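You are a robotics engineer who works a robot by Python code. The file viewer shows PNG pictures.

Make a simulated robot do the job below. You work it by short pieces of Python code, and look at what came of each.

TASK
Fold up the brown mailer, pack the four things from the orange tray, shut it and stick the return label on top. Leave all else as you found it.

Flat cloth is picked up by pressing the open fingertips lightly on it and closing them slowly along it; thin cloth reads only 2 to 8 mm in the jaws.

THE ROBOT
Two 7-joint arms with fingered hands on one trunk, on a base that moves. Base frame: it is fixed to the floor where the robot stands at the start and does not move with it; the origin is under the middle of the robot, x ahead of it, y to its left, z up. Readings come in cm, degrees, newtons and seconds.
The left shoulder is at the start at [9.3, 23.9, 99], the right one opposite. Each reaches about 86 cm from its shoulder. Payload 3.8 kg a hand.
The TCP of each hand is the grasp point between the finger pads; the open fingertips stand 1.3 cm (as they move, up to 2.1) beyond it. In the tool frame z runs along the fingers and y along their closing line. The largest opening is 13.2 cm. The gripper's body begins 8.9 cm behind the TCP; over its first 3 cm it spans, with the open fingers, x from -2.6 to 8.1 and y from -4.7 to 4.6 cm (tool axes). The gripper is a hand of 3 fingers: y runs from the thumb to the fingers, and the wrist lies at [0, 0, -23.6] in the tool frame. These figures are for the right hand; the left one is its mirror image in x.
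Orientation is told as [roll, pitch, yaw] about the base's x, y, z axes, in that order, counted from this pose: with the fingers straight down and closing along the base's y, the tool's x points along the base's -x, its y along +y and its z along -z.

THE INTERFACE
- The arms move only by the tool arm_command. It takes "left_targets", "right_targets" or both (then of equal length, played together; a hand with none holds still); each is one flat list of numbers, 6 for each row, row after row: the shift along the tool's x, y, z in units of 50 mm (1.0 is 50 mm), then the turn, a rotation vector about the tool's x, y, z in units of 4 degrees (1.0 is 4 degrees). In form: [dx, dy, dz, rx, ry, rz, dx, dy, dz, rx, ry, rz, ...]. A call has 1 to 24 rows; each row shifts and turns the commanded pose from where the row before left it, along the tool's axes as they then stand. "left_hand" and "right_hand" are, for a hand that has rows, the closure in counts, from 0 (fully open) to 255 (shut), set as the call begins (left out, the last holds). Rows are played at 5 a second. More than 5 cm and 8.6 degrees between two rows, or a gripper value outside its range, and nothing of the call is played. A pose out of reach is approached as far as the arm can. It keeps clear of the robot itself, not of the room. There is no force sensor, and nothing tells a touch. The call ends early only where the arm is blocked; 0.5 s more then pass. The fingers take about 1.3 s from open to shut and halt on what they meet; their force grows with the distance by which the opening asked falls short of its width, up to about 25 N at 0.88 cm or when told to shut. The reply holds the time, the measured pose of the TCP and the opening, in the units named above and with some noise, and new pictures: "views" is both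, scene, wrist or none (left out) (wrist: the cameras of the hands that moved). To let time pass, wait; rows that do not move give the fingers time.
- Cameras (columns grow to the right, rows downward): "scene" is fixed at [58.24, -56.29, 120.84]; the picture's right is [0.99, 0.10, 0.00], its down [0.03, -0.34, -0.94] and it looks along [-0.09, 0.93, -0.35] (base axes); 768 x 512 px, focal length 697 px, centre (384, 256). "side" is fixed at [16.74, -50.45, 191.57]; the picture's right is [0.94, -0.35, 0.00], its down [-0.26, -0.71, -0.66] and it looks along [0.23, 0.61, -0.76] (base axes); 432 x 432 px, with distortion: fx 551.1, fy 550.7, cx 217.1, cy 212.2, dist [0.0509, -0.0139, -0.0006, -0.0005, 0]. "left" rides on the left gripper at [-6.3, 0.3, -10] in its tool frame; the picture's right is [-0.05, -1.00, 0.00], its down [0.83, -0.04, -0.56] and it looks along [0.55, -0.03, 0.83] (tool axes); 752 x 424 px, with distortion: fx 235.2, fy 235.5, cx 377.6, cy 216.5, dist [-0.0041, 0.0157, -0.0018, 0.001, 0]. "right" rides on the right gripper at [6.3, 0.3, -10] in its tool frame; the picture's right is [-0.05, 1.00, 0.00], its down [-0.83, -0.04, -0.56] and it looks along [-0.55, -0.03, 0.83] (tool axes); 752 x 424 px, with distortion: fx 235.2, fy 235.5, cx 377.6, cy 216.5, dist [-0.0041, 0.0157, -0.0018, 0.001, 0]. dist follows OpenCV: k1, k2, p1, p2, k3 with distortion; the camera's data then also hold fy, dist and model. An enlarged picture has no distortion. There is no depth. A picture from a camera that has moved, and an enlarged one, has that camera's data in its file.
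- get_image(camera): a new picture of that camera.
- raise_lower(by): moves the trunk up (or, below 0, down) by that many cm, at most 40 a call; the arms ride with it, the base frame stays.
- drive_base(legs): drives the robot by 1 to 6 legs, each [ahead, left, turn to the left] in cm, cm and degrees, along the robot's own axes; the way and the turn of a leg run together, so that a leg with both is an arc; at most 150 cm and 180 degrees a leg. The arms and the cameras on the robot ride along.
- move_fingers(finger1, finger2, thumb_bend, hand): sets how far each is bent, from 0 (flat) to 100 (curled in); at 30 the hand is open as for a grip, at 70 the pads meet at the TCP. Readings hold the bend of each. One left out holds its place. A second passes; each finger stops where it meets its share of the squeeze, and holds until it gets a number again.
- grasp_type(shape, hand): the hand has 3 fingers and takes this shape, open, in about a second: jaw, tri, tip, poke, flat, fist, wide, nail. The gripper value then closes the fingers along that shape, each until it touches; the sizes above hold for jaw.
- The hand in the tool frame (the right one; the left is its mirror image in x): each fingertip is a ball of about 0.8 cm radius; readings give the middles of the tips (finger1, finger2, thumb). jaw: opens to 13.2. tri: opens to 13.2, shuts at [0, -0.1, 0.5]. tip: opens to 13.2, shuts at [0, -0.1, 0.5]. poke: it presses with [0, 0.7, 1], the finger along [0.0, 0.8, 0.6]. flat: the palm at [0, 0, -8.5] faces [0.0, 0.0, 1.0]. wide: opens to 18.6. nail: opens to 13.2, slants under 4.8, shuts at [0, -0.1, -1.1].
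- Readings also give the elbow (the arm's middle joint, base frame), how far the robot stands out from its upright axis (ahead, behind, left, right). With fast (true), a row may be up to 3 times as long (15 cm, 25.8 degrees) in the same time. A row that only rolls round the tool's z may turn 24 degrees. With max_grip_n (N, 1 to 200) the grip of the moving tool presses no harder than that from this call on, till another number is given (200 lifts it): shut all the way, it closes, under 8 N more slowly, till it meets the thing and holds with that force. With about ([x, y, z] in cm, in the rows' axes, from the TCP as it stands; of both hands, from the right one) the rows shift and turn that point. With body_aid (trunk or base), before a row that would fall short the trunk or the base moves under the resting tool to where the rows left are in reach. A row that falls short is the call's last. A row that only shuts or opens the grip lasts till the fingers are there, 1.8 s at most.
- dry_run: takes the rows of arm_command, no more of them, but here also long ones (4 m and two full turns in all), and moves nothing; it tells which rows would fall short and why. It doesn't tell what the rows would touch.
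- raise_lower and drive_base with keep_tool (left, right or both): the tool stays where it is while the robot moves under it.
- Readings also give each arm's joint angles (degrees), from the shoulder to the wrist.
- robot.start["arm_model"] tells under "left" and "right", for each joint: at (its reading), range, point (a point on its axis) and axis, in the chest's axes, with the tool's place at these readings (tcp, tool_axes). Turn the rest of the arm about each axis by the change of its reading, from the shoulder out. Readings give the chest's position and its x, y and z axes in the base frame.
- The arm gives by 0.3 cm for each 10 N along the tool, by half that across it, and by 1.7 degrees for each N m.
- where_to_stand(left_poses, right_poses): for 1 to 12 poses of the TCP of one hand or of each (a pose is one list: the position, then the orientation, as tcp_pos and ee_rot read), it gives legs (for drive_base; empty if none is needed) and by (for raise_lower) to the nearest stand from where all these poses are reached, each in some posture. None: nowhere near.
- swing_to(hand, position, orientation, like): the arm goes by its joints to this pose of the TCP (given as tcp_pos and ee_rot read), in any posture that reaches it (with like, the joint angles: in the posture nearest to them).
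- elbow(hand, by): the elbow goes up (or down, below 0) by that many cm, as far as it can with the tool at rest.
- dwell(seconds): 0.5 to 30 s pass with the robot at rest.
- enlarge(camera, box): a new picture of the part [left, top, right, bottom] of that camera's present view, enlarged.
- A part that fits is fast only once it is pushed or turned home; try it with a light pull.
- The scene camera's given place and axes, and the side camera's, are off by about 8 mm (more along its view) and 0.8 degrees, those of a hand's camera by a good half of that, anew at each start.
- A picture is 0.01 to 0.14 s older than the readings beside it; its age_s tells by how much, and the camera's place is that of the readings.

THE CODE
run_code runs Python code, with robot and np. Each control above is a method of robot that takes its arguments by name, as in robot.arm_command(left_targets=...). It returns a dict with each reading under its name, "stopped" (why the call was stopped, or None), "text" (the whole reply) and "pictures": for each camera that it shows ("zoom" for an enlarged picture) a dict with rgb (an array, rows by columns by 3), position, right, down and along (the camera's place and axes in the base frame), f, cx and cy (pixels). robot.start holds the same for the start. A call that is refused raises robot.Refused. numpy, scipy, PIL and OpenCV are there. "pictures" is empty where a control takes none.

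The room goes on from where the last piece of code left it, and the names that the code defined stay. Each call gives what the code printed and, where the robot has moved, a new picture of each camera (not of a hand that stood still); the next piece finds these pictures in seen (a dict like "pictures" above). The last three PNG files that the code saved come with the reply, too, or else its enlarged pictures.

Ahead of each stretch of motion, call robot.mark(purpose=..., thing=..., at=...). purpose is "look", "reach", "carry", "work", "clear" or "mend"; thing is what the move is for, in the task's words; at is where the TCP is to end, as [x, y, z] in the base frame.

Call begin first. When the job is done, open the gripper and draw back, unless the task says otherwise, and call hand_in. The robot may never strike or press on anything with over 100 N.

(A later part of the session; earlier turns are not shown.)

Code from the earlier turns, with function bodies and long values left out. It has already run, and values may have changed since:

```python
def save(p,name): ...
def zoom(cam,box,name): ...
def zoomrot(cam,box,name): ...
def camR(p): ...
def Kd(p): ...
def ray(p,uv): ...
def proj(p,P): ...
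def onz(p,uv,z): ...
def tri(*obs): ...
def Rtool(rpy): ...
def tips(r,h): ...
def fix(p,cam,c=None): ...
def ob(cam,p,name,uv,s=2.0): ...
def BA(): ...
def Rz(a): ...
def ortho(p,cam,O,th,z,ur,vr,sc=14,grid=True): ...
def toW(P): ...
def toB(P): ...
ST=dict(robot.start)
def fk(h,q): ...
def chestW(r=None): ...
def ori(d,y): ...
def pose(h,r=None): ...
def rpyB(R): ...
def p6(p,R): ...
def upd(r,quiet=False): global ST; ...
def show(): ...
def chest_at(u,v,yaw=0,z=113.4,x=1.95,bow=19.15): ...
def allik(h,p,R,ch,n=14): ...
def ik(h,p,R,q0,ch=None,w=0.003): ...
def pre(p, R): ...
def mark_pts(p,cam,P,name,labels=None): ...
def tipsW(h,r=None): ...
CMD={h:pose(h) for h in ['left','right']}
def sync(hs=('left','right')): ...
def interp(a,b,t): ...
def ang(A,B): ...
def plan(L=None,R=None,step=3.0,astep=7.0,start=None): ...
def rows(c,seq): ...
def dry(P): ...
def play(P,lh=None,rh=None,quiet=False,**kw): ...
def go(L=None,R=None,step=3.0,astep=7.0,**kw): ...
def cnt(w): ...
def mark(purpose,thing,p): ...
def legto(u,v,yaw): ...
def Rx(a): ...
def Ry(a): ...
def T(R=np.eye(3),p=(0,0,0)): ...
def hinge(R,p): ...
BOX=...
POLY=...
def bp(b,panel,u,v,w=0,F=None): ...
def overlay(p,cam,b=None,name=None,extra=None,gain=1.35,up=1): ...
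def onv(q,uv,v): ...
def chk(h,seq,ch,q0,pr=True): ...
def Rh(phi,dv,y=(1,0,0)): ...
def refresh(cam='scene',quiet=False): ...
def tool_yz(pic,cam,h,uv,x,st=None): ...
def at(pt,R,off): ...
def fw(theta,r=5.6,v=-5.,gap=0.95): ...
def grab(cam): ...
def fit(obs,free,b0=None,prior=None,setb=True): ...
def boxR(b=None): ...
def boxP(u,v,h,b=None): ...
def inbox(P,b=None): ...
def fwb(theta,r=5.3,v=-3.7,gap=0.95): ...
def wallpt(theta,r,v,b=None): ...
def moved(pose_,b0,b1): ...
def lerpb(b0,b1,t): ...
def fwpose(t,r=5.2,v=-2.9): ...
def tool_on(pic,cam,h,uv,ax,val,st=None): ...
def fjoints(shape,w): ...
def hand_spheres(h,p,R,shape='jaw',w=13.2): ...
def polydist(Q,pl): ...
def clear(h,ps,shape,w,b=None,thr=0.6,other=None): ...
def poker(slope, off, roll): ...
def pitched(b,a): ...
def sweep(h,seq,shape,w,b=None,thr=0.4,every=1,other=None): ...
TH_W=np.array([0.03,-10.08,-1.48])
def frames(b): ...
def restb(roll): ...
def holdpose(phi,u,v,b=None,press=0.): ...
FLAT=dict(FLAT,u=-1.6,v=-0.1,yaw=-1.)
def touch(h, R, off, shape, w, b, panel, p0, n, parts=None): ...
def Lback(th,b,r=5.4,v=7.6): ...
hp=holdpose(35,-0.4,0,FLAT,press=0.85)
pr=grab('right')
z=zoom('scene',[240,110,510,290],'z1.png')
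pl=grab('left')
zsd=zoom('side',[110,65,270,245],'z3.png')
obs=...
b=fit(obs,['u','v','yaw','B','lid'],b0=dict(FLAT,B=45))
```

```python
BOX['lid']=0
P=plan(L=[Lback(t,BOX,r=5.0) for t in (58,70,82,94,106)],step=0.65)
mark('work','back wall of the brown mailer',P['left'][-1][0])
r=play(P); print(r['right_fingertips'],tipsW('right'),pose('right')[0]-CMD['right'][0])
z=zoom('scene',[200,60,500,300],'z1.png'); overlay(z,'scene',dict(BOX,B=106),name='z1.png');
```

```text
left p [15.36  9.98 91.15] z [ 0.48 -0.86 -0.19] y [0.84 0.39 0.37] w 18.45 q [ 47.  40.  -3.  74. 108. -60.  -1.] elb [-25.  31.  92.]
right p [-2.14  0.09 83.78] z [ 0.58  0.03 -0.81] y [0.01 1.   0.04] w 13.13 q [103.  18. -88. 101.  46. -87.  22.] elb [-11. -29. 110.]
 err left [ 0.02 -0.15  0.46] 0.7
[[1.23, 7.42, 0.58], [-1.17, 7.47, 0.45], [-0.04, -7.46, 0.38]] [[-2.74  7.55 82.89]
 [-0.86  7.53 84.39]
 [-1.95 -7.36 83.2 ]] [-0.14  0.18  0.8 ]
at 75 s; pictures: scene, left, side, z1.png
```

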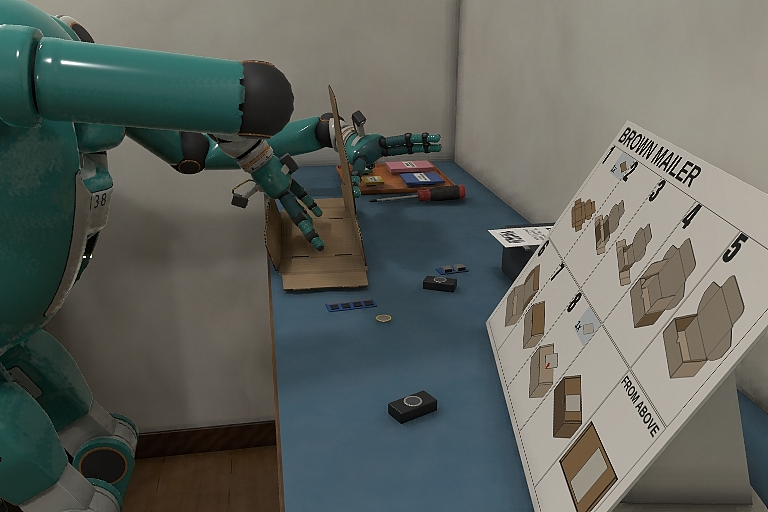

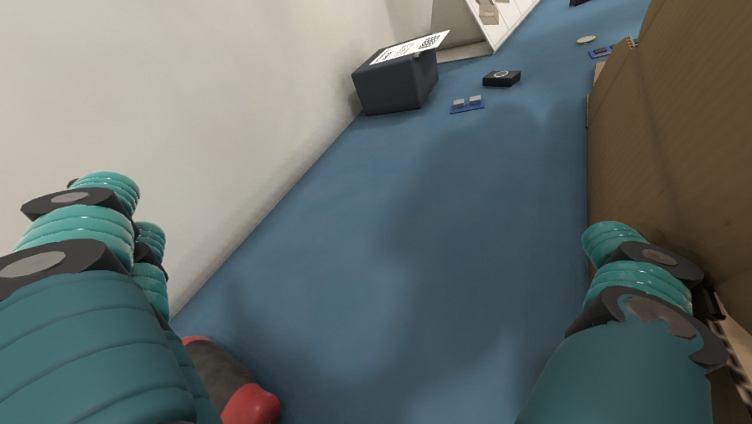

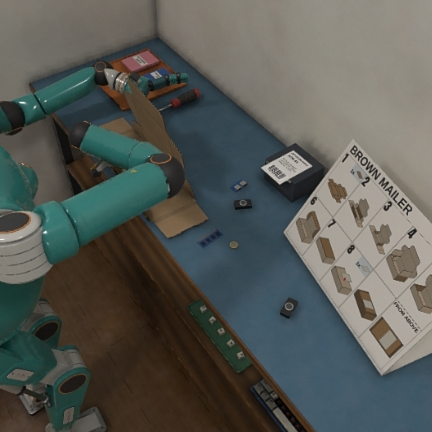

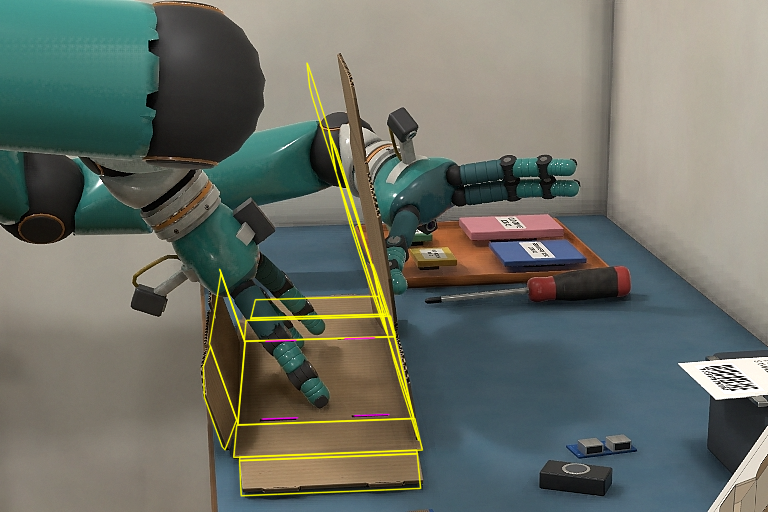

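```python
P=plan(L=[Lback(t,BOX,r=5.0) for t in (116,126,134,140)],step=0.55)
P['left']+= [P['left'][-1]]*3
mark('work','back wall of the brown mailer',P['left'][-1][0])
r=play(P); print(r['left_fingertips'],pose('right')[0]-CMD['right'][0])
z=zoom('scene',[200,100,440,300],'z1.png'); overlay(z,'scene',dict(BOX,B=135),name='z1.png');
```

```text
left p [12.25 10.14 90.21] z [ 0.48 -0.85 -0.2 ] y [0.85 0.39 0.36] w 18.46 q [ 40.  42.  -3.  82. 109. -57.   1.] elb [-29.  33.  91.]
right p [-2.12 -0.12 83.78] z [ 0.58  0.03 -0.81] y [0.01 1.   0.04] w 13.09 q [103.  18. -88. 102.  46. -87.  22.] elb [-10. -30. 110.]
 err left [ 0.03 -0.12  0.72] 0.5
[[-1.19, 10.09, -1.22], [1.18, 10.22, -1.24], [-0.05, -9.91, -1.45]] [-0.12 -0.03  0.8 ]
at 77 s; pictures: scene, left, side, z1.png
```

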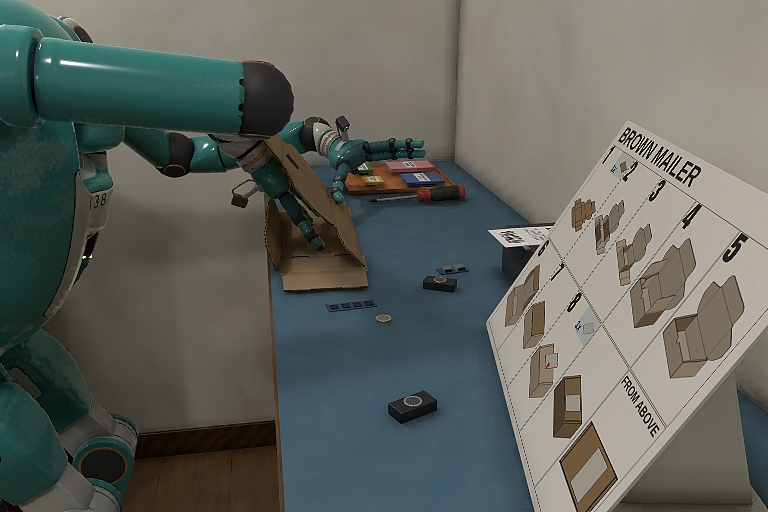

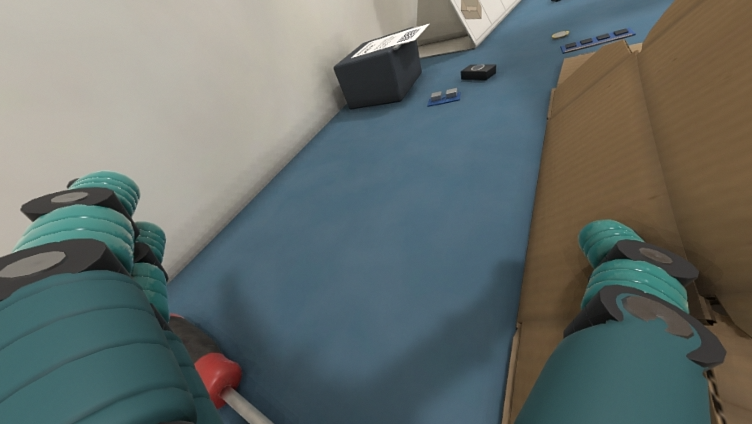

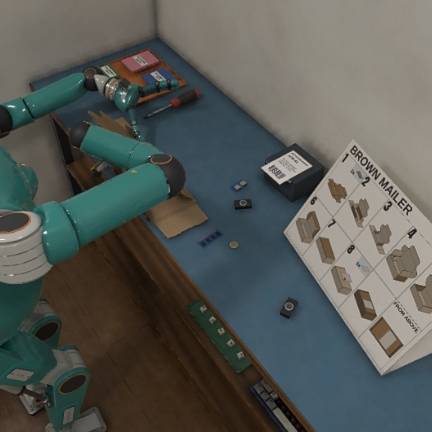

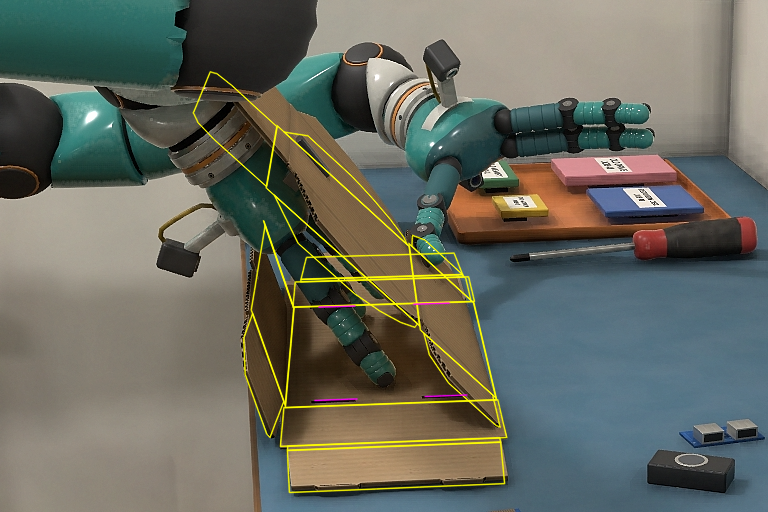

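```python
Lw=[Lback(t,BOX,r=5.0) for t in (125,108,92,76,62)]
e=Lback(56,BOX,r=5.0); Lw+=[e]
P=plan(L=Lw,step=1.3)
mark('clear','back wall of the brown mailer',P['left'][-1][0])
r=play(P)
z=zoom('scene',[200,60,500,300],'z1.png'); overlay(z,'scene',dict(BOX,B=67),name='z1.png'); pl=grab('left'); overlay(pl,'left',dict(BOX,B=67),name='z2.png');
```

```text
left p [19.57  9.99 88.84] z [ 0.49 -0.86 -0.17] y [0.84 0.41 0.35] w 18.46 q [ 55.  36.  -3.  56. 110. -63. -12.] elb [-22.  28.  93.]
right p [-2.09 -0.14 83.74] z [ 0.58  0.02 -0.81] y [0.01 1.   0.04] w 13.08 q [103.  18. -88. 101.  46. -88.  22.] elb [-10. -29. 110.]
 err left [-0.16 -0.15  0.27] 0.6
at 81 s; pictures: scene, left, side, z1.png, z2.png
```

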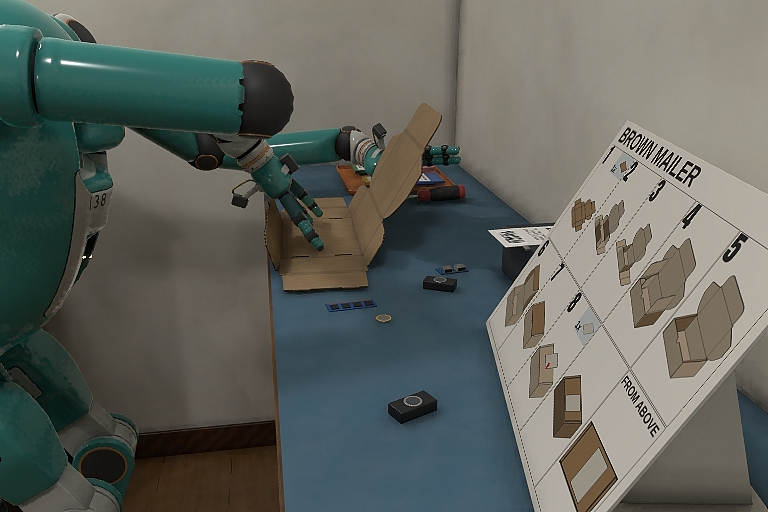

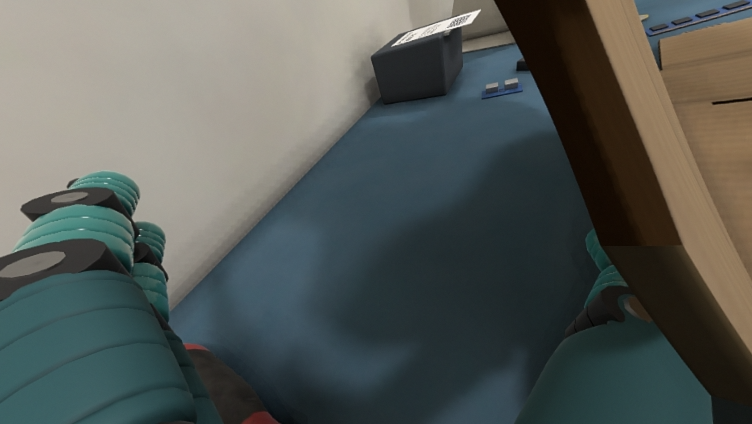

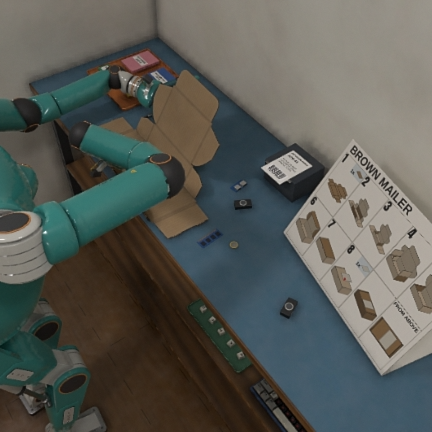

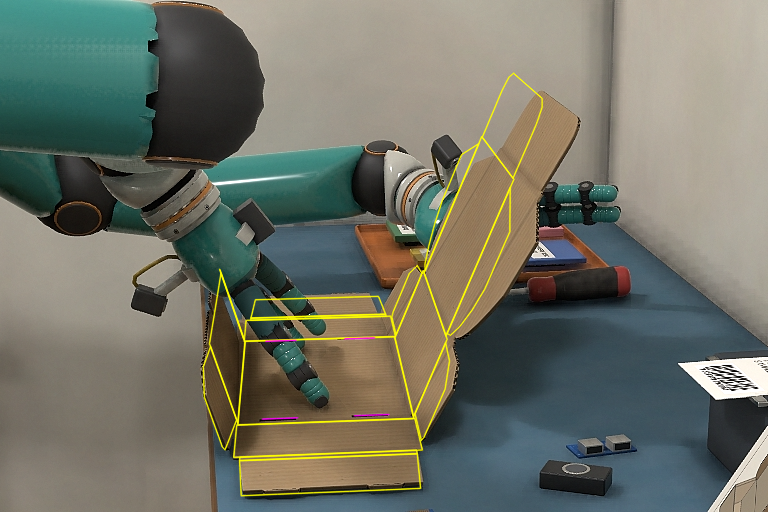

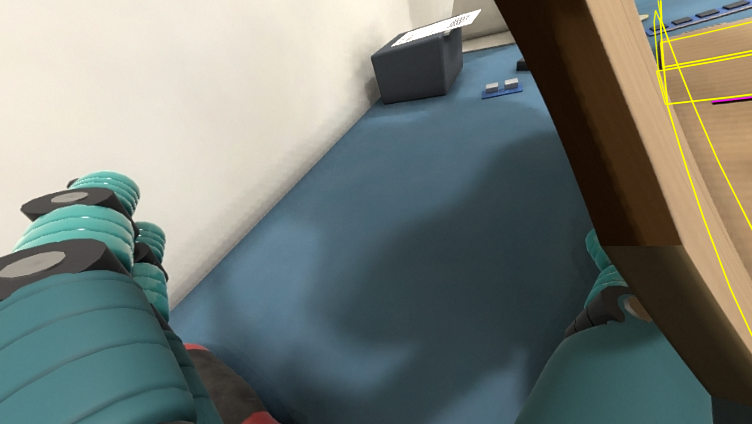

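```python
z=zoom('scene',[200,60,500,300],'z1.png')
fit([(z,'scene','lid',(26.35,-9.65),(541,190)),(z,'scene','B',(13.4,-10.5),(455,337)),(z,'scene','tuck',(31.9,-8.7),(579,121))],['B','lid'],b0=dict(BOX,B=62))
BOX.update(eBL=8,eBR=-3)
def push_panel(b,key,panel,sph,amax=150,sgn=1):
    C,r_=sph; a=b[key]
    for _ in range(200):
        F=frames(dict(b,**{key:a}))[panel]; Q=(C-F[:3,3])@F[:3,:3]
        if (polydist(Q,POLY[panel])-r_).min()>-0.02 or a>=amax: break
        a+=1.5
    b[key]=a; return a
def earpose(h,out,width,tilt,b,w=3.2,yawk=0.,hz=0.,du=0.):
    s=1 if h=='left' else -1
    # the line between the two digits joins points at equal distance n from the two walls
    def pts(n): return bp(b,'F',-6.7-w,s*(10.5+out),n),bp(b,'B',6.7+w,s*(10.5+out),n)
    n=min(np.linspace(-4,6.5,106),key=lambda n:abs(np.linalg.norm(np.subtract(*pts(n)))-(width+1.6)))
    A,B=pts(n); t=np.radians(tilt)
    R=Rz(-s*yawk)@ori(boxR(b)@[0,-s*np.sin(t),-np.cos(t)],B-A)
    tz=fjoints('jaw',width)[3,1]
    return ((A+B)/2+[du,0,hz]-R[:,2]*tz,R)
def simears(h,seq,ws,b):
    b=dict(b); n='L' if h=='left' else 'R'
    for i,(ps,w) in enumerate(zip(seq,ws)):
        C,r_,N=hand_spheres(h,ps[0],ps[1],'jaw',w); m=np.array([x!='blk' for x in N])
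        a=push_panel(b,'eF'+n,'eF'+n,(C[m],r_[m])); c=push_panel(b,'eB'+n,'eB'+n,(C[m],r_[m]))
        cl={k:v for k,v in clear(h,ps,'jaw',w,b,thr=0.3).items() if not k.startswith('e') and v[0]!='blk'}
        if i%2==0 or cl: print(i,round(w,1),inbox(ps[0],b),round(a),round(c),cl)
seq=[];ws=[]
for out,w in [(8,18.5),(6.5,18.5),(5.2,18.5),(5,17),(4.8,15.5),(4.6,14),(4.4,12.5),(4.2,11),(4,9.5),(3.8,8),(3.4,6.5),(2.6,5.5),(1.6,5.5),(0.6,5.5),(-.4,5.5),(-1.4,5.5),(-2.2,5.5),(-3,5.5)]:
    seq.append(earpose('left',out,w,50,BOX,yawk=0)); ws.append(w)
simears('left',seq,ws,BOX)
```

```text
{'B': np.float64(61.13), 'lid': np.float64(-1.73)} res cm [0.14 0.37 0.28]
0 18.5 [ 0.24 17.53  1.27] -7 8 {'table': ('f2_tip', 0.28)}
1 18.5 [ 0.24 16.03  1.27] -7 8 {'table': ('f2_tip', 0.28)}
2 18.5 [ 0.24 14.73  1.27] 4 12 {'table': ('f2_tip', 0.28)}
4 15.5 [ 0.31 15.1   2.51] 16 23 {}
6 12.5 [ 0.38 15.29  3.61] 28 36 {}
8 9.5 [ 0.46 14.91  4.26] 44 56 {}
10 6.5 [ 0.53 14.32  4.87] 61 72 {}
12 5.5 [ 0.56 12.52  5.1 ] 80 94 {}
14 5.5 [ 0.56 10.52  5.1 ] 104 114 {}
16 5.5 [0.56 8.72 5.1 ] 124 131 {}
at 81 s; pictures: z1.png
```

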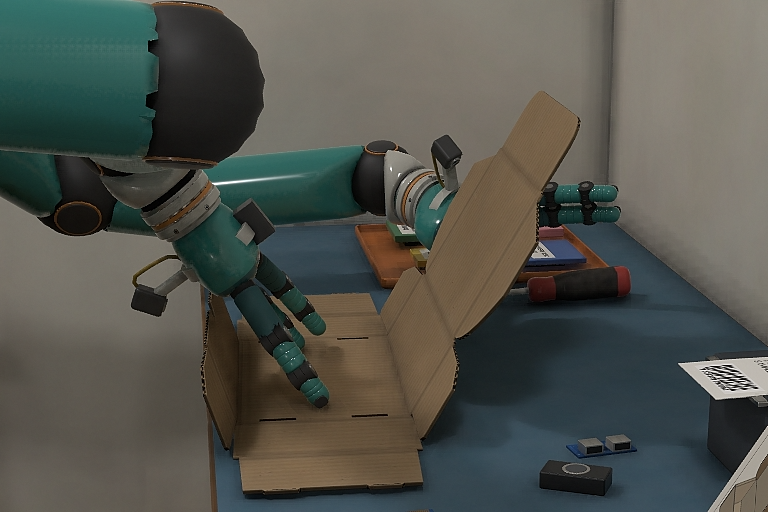

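```python
def clear2(h,ps,shape,w,b=None,thr=0.6,other=None):
    return clear(h,ps,shape,w,b,thr,other)
_hs=hand_spheres
def hand_spheres(h,p,R,shape='jaw',w=13.2):
    C,r_,N=_hs(h,p,R,shape,w); m=[i for i,n in enumerate(N) if n!='blk']
    return C[m],r_[m],[N[i] for i in m]
eL0=earpose('left',8.3,18.5,50,BOX,hz=0.4); eR0=earpose('right',8.3,18.5,50,BOX,hz=0.4)
chk('left',[eL0],None,ST['left_joint angles']); chk('right',[eR0,earpose('right',-3,5.5,50,BOX)],None,[50,50,-25,105,85,-70,40])
cl,cr=CMD['left'],CMD['right']
La=(cl[0]+[0.6,6,0.8],cl[1]); Lb=(cl[0]+[-1.5,12.5,2.0],interp(cl,eL0,.15)[1]); Lc=(np.array([7,22.5,88.]),interp(cl,eL0,.7)[1])
Ra=(cr[0]+[-0.5,0,5],cr[1]); Rb=(np.array([-2.5,-5,94.5]),interp(cr,eR0,.15)[1]); Rc=(np.array([-2,-16,94.]),interp(cr,eR0,.6)[1]); Rd=(eR0[0]+[0,-2.5,4.5],eR0[1])
Pa=plan(L=[La,Lb],R=[Ra,Rb],step=2.5,astep=8); st={h:Pa[h][-1] for h in Pa}
Pb=plan(L=[Lc,(eL0[0]+[0,1,1],eL0[1]),eL0],R=[Rc,Rd,eR0],step=[3,3,2],astep=8,start=st)
sweep('left',Pa['left']+Pb['left'],'wide',18.5); sweep('right',Pa['right'],'jaw',13.2); sweep('right',Pb['right'],'wide',18.5)
r=dry({h:Pa[h]+Pb[h] for h in Pa})
```

```text
l [ 44.  58. -14.  77. 109. -89.   9.] 0.0 [-28.  38.  98.] [ 2. 36. 99.]
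   r [ 46.  46. -25. 104.  89. -68.  45.] 0.0 [-26. -53.  93.] [ -3. -36.  99.]
   r [ 58.  36. -32. 103.  80. -68.  52.] 0.0 [-21. -47.  93.] [ -2. -26. 102.]
every row is in reach
left fingertips at the last pose, as now bent (base frame): [[43.4, 80.4, 85.5], [43.2, 82.0, 83.7], [23.5, 77.2, 85.3]]
right fingertips at the last pose, as now bent (base frame): [[47.6, 45.6, 84.3], [47.8, 44.0, 82.5], [33.0, 42.1, 83.8]]
at 81 s; pictures: scene, side
```

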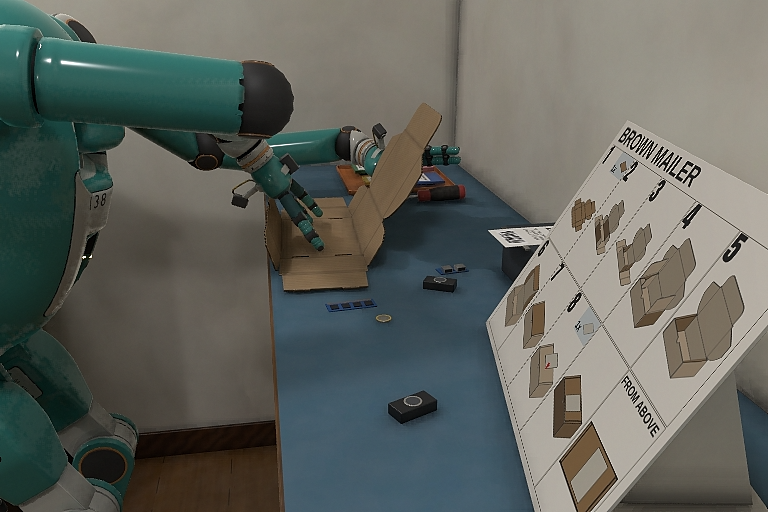

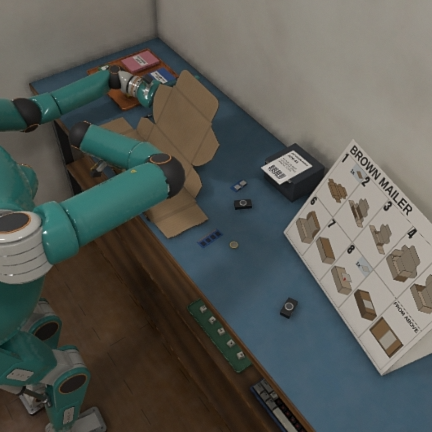

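```python
Pa=plan(L=[La,Lb,interp(Lb,Lc,.5)],R=[None,Ra,Rb],step=2.5,astep=8); st={h:Pa[h][-1] for h in Pa}
mark('reach','ears of the brown mailer',eL0[0])
play(Pa,quiet=True)
upd(robot.grasp_type(shape='wide',hand='right'),True)
Pb=plan(L=[Lc,(eL0[0]+[0,1,1],eL0[1]),eL0],R=[Rc,Rd,eR0],step=[3,3,2],astep=8)
r=play(Pb); print(inbox(tipsW('left')),inbox(tipsW('right')))
z=zoom('scene',[200,60,500,320],'z1.png'); overlay(z,'scene',name='z1.png'); pl=grab('left'); overlay(pl,'left',name='z2.png'); pr=grab('right'); overlay(pr,'right',name='z3.png');
```

```text
left p [ 0.4  18.01 84.02] z [-0.05 -0.77 -0.64] y [ 1.   -0.05 -0.02] w 18.46 q [ 44.  57. -12.  78. 107. -91.  10.] elb [-28.  38.  97.]
right p [ -2.02 -17.68  83.84] z [ 0.05  0.77 -0.64] y [ 1.   -0.09 -0.02] w 18.48 q [ 56.  60. -45. 105. 102. -51.  44.] elb [-24. -57. 101.]
 err left [-0.05 -0.05  0.17] 0.3
 err right [-0.18 -0.16 -0.01] 0.3
[[10.31 18.12  3.34]
 [10.38 19.65  1.54]
 [-9.95 18.73  3.01]] [[ 10.24 -18.39   3.15]
 [ 10.13 -19.94   1.36]
 [-10.13 -18.97   2.9 ]]
at 88 s; pictures: scene, right, left, side, z1.png, z2.png, z3.png
```

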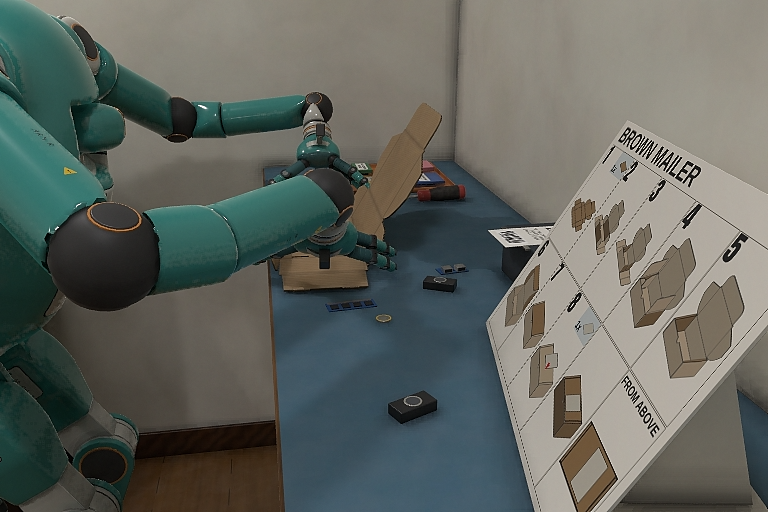

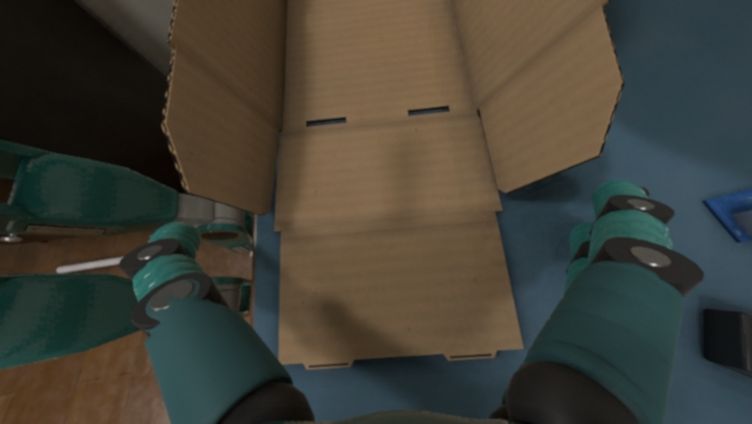

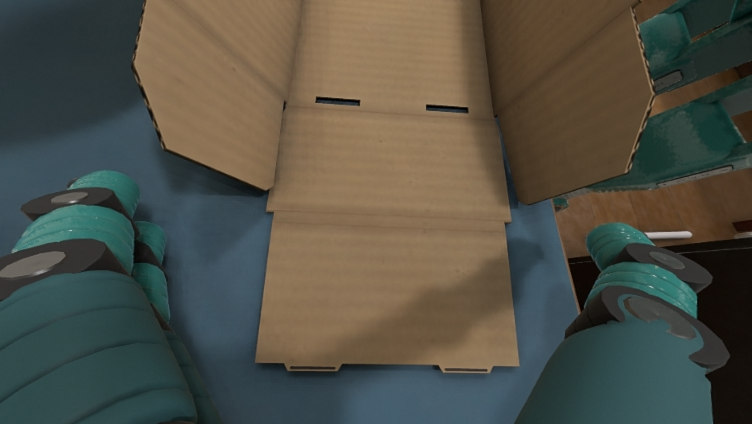

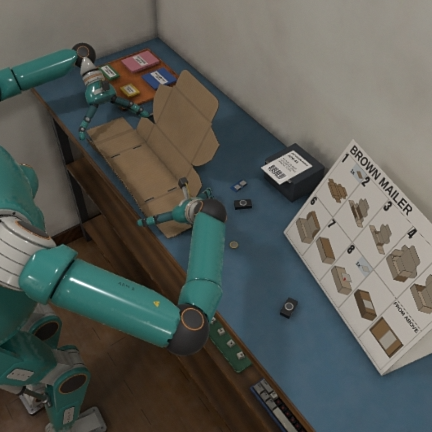

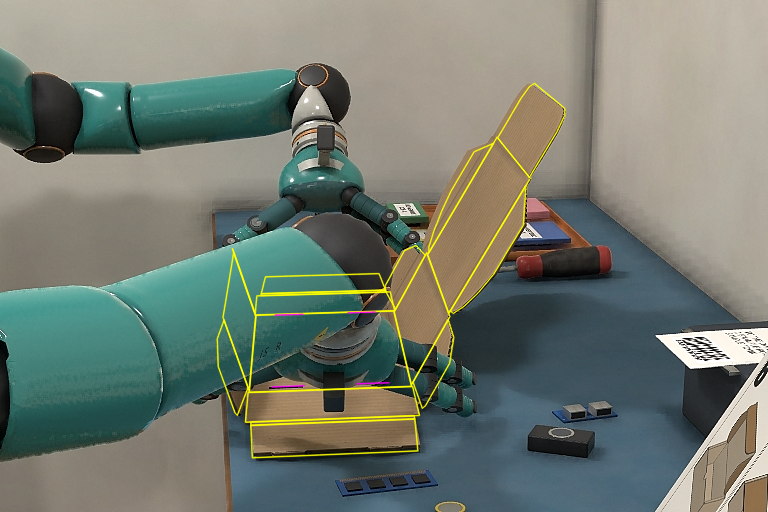

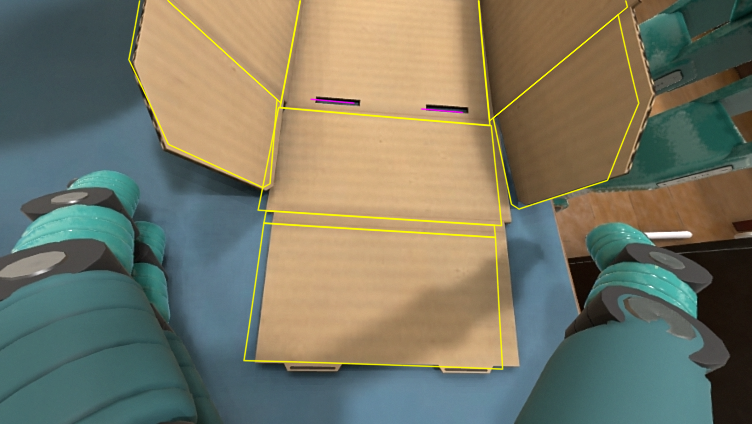

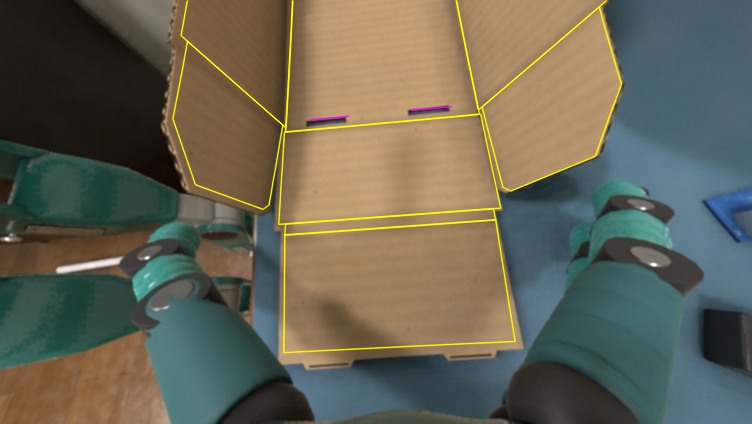

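```python
obs=[(pl,'left','base',(4.87,10.15),(316,99)),(pl,'left','base',(2.15,10.15),(360,102)),(pl,'left','base',(-2.15,10.15),(426,107)),(pl,'left','base',(-4.87,10.15),(468,110)),(pl,'left','iL',(6.05,24.7),(255,362)),(pl,'left','iL',(-6.05,24.7),(519,366)),(pl,'left','oL',(6.78,17.6),(267,211)),(pl,'left','oL',(-6.78,17.6),(511,222)),
(pr,'right','base',(-4.87,-10.15),(307,124)),(pr,'right','base',(-2.15,-10.15),(346,120)),(pr,'right','base',(2.15,-10.15),(409,113)),(pr,'right','base',(4.87,-10.15),(449,109)),(pr,'right','iR',(-6.05,-24.7),(279,363)),(pr,'right','iR',(6.05,-24.7),(523,348)),(pr,'right','oR',(-6.78,-17.6),(274,230)),(pr,'right','oR',(6.78,-17.6),(502,210)),
(pl,'left','eBL',(12.85,14.3),(135,64)),(pl,'left','eBL',(11.4,16.7),(165,149)),(pl,'left','eFL',(-12.85,14.3),(652,93)),(pl,'left','eFL',(-11.4,16.7),(628,171)),(pl,'left','F',(-13.35,10.5),(637,3)),
(pr,'right','eBR',(12.85,-14.3),(620,82)),(pr,'right','eBR',(11.4,-16.7),(599,154)),(pr,'right','eFR',(-12.85,-14.3),(167,120)),(pr,'right','eFR',(-11.4,-16.7),(189,191)),(pr,'right','B',(13.4,-10.5),(606,3)),(pr,'right','F',(-13.35,-10.5),(171,38)),
(z,'scene','iR',(-6.05,-24.7),(251,455)),(z,'scene','iR',(6.05,-24.7),(417,449))]
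fit(obs,['u','v','yaw','F','B','eFL','eFR','eBL','eBR'])
overlay(pl,'left',name='z2.png');overlay(pr,'right',name='z3.png');
```

```text
{'u': np.float64(-1.24), 'v': np.float64(0.1), 'yaw': np.float64(-2.94), 'F': np.float64(73.45), 'B': np.float64(60.03), 'eFL': np.float64(-12.88), 'eFR': np.float64(-8.95), 'eBL': np.float64(-2.59), 'eBR': np.float64(-5.95)} res cm [0.12 0.07 0.09 0.06 0.18 0.19 0.15 0.06 0.11 0.09 0.06 0.07 0.28 0.34 0.13 0.08 0.11 0.09 0.23 0.18 0.1  0.21 0.23 0.24 0.04 0.16 0.26 0.15 0.06]
at 88 s; pictures: z2.png, z3.png
```

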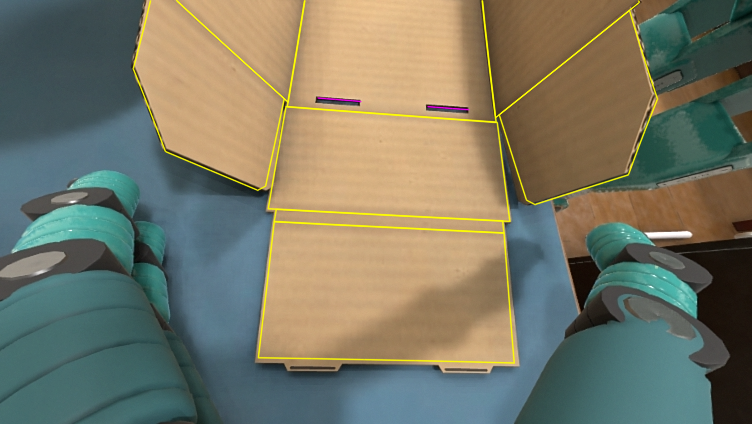

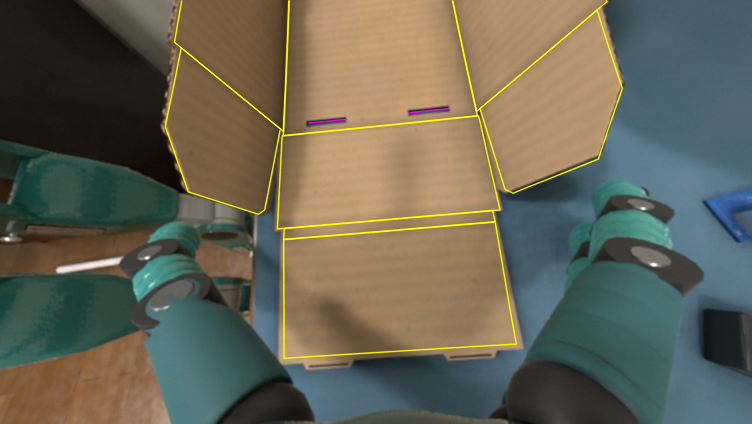

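```python
def cntw(w): return int(np.clip(round(255*(1-w/18.6)),0,255))
def both(out,w,**k): return earpose('left',out,w,50,BOX,**k),earpose('right',out,w,50,BOX,**k)
mark('work','ears of the brown mailer',both(3.2,5.5)[0][0])
a=both(5.2,18.5,hz=0.4); go(L=[a[0]],R=[a[1]],step=1.1,quiet=True)
for out,w in [(4.8,14),(4.2,9.5),(3.1,5.5)]:
    a=both(out,w,yawk=-3); go(L=[a[0]],R=[a[1]],step=0.6,lh=cntw(w),rh=cntw(w),quiet=True); print(ST['left_width'],ST['right_width'])
show(); print(ST['left_fingertips'],inbox(tipsW('left')),inbox(tipsW('right')))
bt=dict(BOX,eFL=65,eFR=65,eBL=75,eBR=75)
pl=grab('left'); overlay(pl,'left',bt,name='z2.png'); pr=grab('right'); overlay(pr,'right',bt,name='z3.png');
```

```text
13.91 16.67
6.39 16.14
5.76 9.13
left p [-0.14 14.   87.66] z [-0.   -0.77 -0.64] y [ 1.   -0.05  0.06] w 5.76 q [ 43.  58. -10.  90. 107. -85.  16.] elb [-29.  39.  98.]
right p [ -1.63 -14.05  87.39] z [ 0.08  0.76 -0.64] y [ 1.   -0.06  0.06] w 9.13 q [ 62.  58. -46. 109.  95. -51.  51.] elb [-22. -56. 102.]
[[-1.17, 3.52, 0.47], [1.16, 3.47, 0.5], [-0.01, -3.88, 0.42]] [[ 3.86 12.82  6.28]
 [ 3.92 14.3   4.48]
 [-3.47 13.62  4.99]] [[  4.34 -13.04   6.08]
 [  4.23 -14.55   4.1 ]
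 [ -8.62 -14.43   4.92]]
at 94 s; pictures: scene, right, left, side, z2.png, z3.png
```

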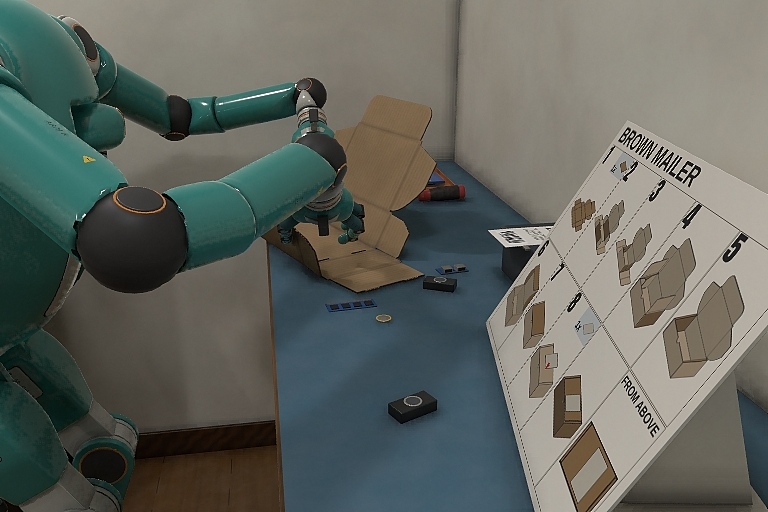

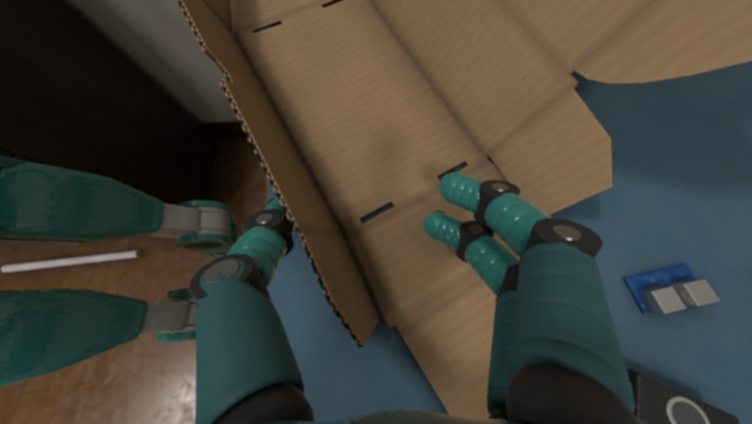

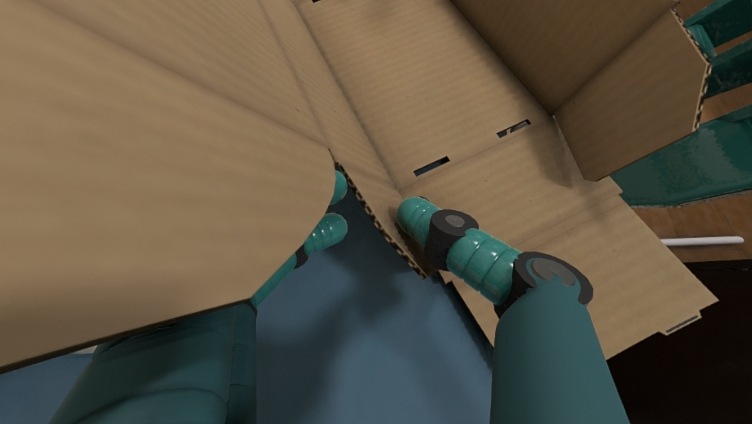

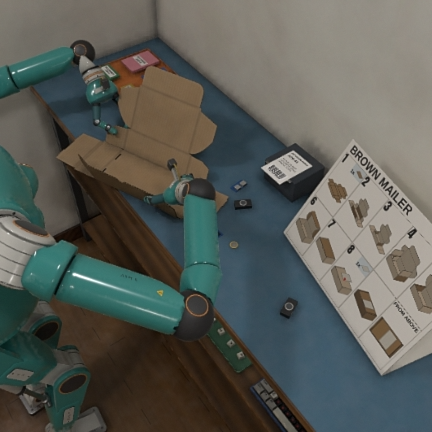

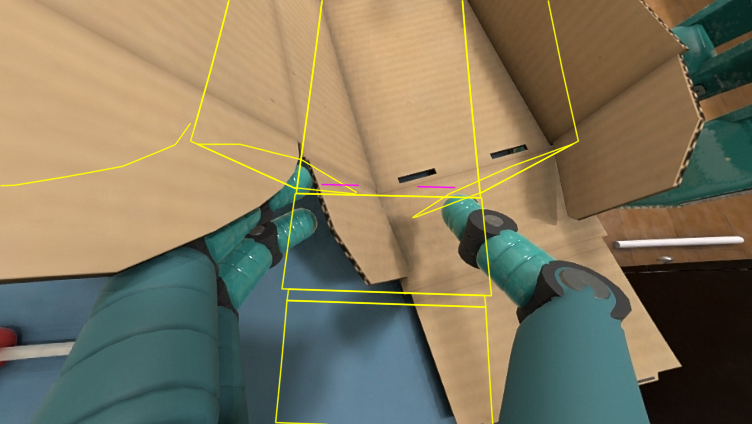

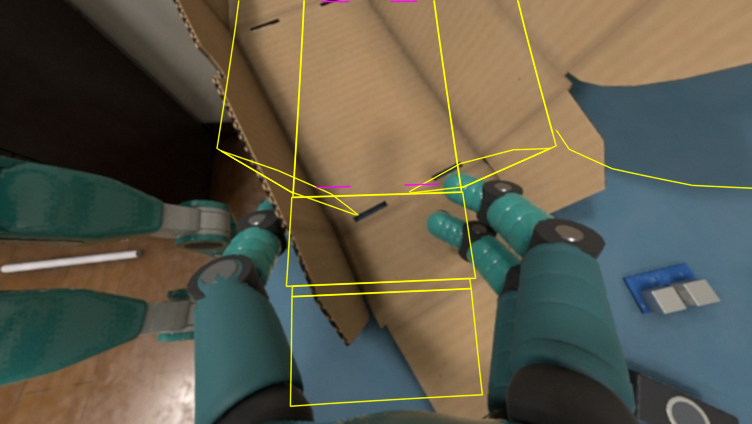

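```python
pl=grab('left'); save(pl,'z1.png'); pr=grab('right'); save(pr,'z2.png'); zsd=zoom('side',[45,55,275,285],'z3.png')
print(robot.dry_run(left_targets=[0]*6,right_targets=[0]*6)['text'])
```

```text
every row is in reach
left fingertips at the last pose, as now bent (base frame): [[37.9, 73.8, 88.4], [37.6, 75.3, 86.6], [30.7, 73.1, 87.1]]
right fingertips at the last pose, as now bent (base frame): [[43.1, 48.5, 88.1], [43.5, 47.1, 86.3], [36.4, 46.3, 86.9]]
at 95 s; pictures: scene, right, left, side, z1.png, z2.png, z3.png
```

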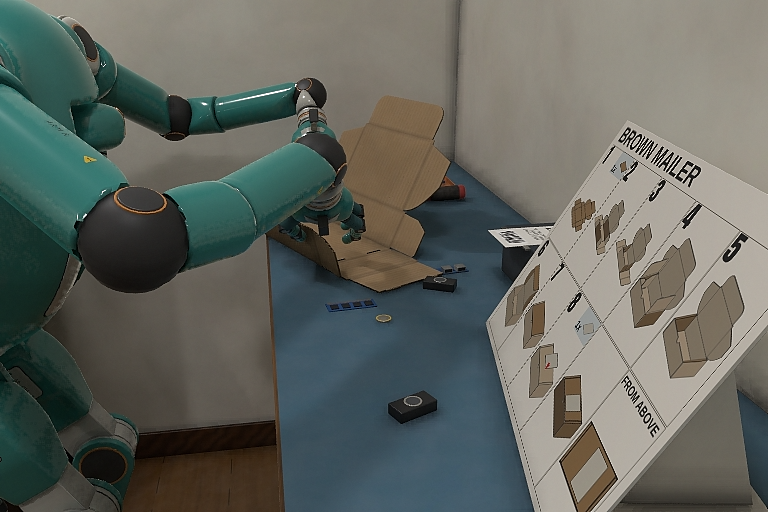

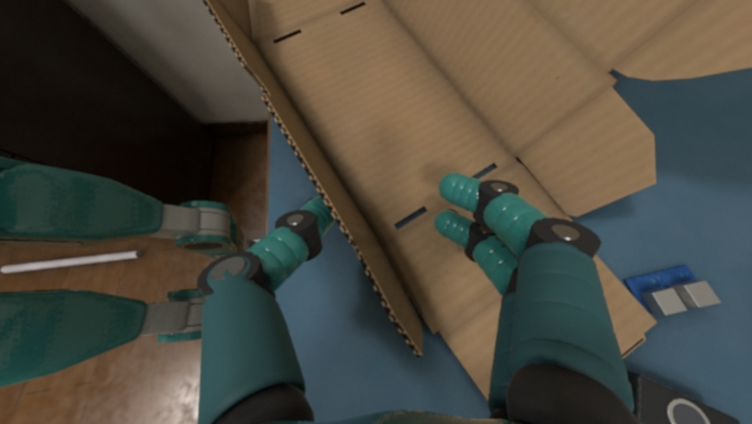

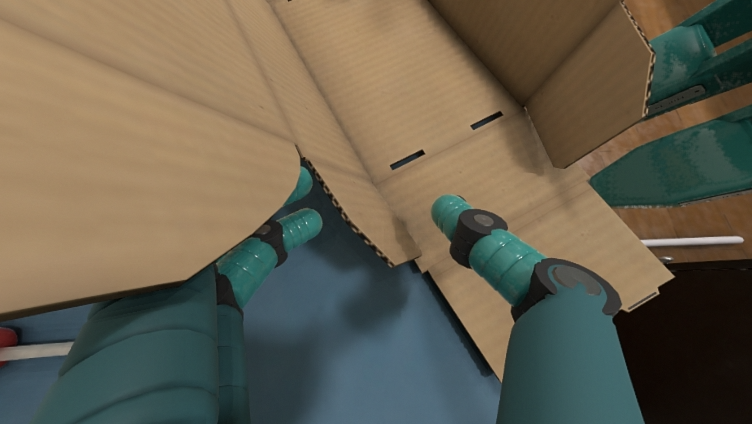

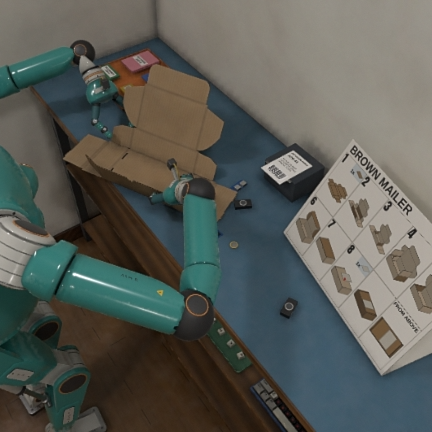

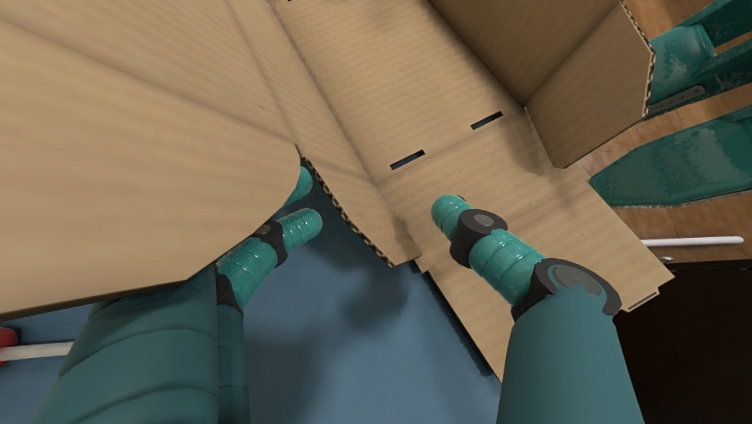

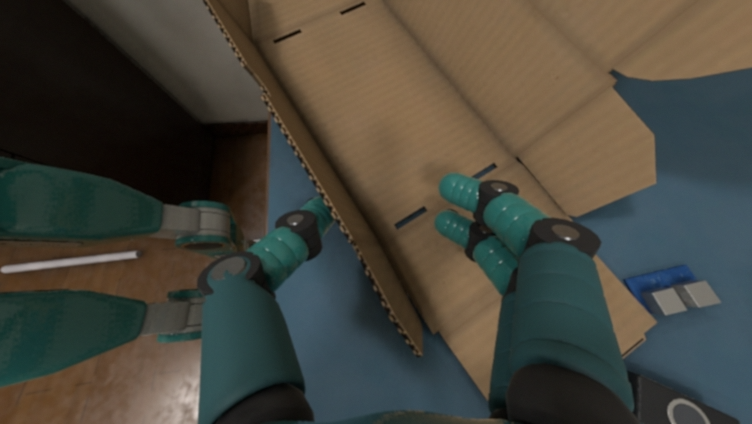

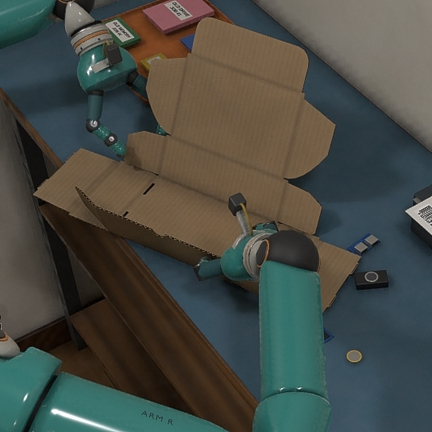

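```python
obs=[(pl,'left','base',(4.87,10.15),(391,167)),(pl,'left','base',(2.15,10.15),(424,152)),(pl,'left','base',(-2.15,10.15),(472,127)),(pl,'left','base',(-4.87,10.15),(502,113)),(pl,'left','iL',(-6.05,24.7),(675,280)),(pl,'left','oL',(6.78,17.6),(421,273)),
(pr,'right','base',(-4.87,-10.15),(397,226)),(pr,'right','base',(-2.15,-10.15),(426,209)),(pr,'right','base',(4.87,-10.15),(496,165)),(pr,'right','iR',(6.05,-24.7),(657,322)),(pr,'right','base',(-4.87,10.15),(275,41)),(pr,'right','base',(-2.15,10.15),(301,32)),(pr,'right','base',(2.15,10.15),(341,13)),(pr,'right','base',(4.87,10.15),(365,3)),
(pl,'left','eFL',(-12.85,14.3),(650,52)),(pl,'left','eFL',(-11.4,16.7),(642,116)),(pl,'left','eBL',(11.4,16.7),(393,265)),(pl,'left','B',(13.4,10.5),(304,158)),
(pr,'right','eBR',(12.85,-14.3),(654,134)),(pr,'right','eBR',(11.4,-16.7),(655,181)),(pr,'right','B',(13.4,-10.5),(616,80)),(pr,'right','eFR',(-11.4,-16.7),(420,354)),(pr,'right','F',(-13.35,1.05),(244,70)),(pr,'right','F',(-13.35,-1.05),(263,92))]
fit(obs,['u','v','yaw','F','B','eFL','eFR','eBL','eBR'],b0=dict(BOX,yaw=28,u=0))
overlay(pl,'left',name='z1.png');overlay(pr,'right',name='z2.png');overlay(zsd,'side',name='z3.png',up=1.6)
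for h in ('left','right'): print(h,clear(h,CMD[h],'jaw',5.6,thr=1.5), inbox(CMD[h][0]))
```

```text
{'u': np.float64(-0.96), 'v': np.float64(-2.2), 'yaw': np.float64(27.18), 'F': np.float64(70.82), 'B': np.float64(59.1), 'eFL': np.float64(23.96), 'eFR': np.float64(-4.09), 'eBL': np.float64(3.55), 'eBR': np.float64(0.22)} res cm [0.35 0.24 0.33 0.31 0.93 0.26 0.05 0.12 0.06 0.37 0.74 0.55 0.72 0.69 0.6  0.46 0.36 0.57 0.13 0.23 0.21 0.09 0.33 0.54]
left {'B': ('f1_tip', 0.05), 'lid': ('f1_tip', 0.7), 'eBL': ('f1_tip', 0.04), 'dL': ('f1_p', -0.59)} [ 8.31 14.04  5.16]
right {'F': ('th_tip', -0.61), 'eFR': ('th_d', 0.87)} [ -5.77 -10.22   5.16]
at 95 s; pictures: z1.png, z2.png, z3.png
```

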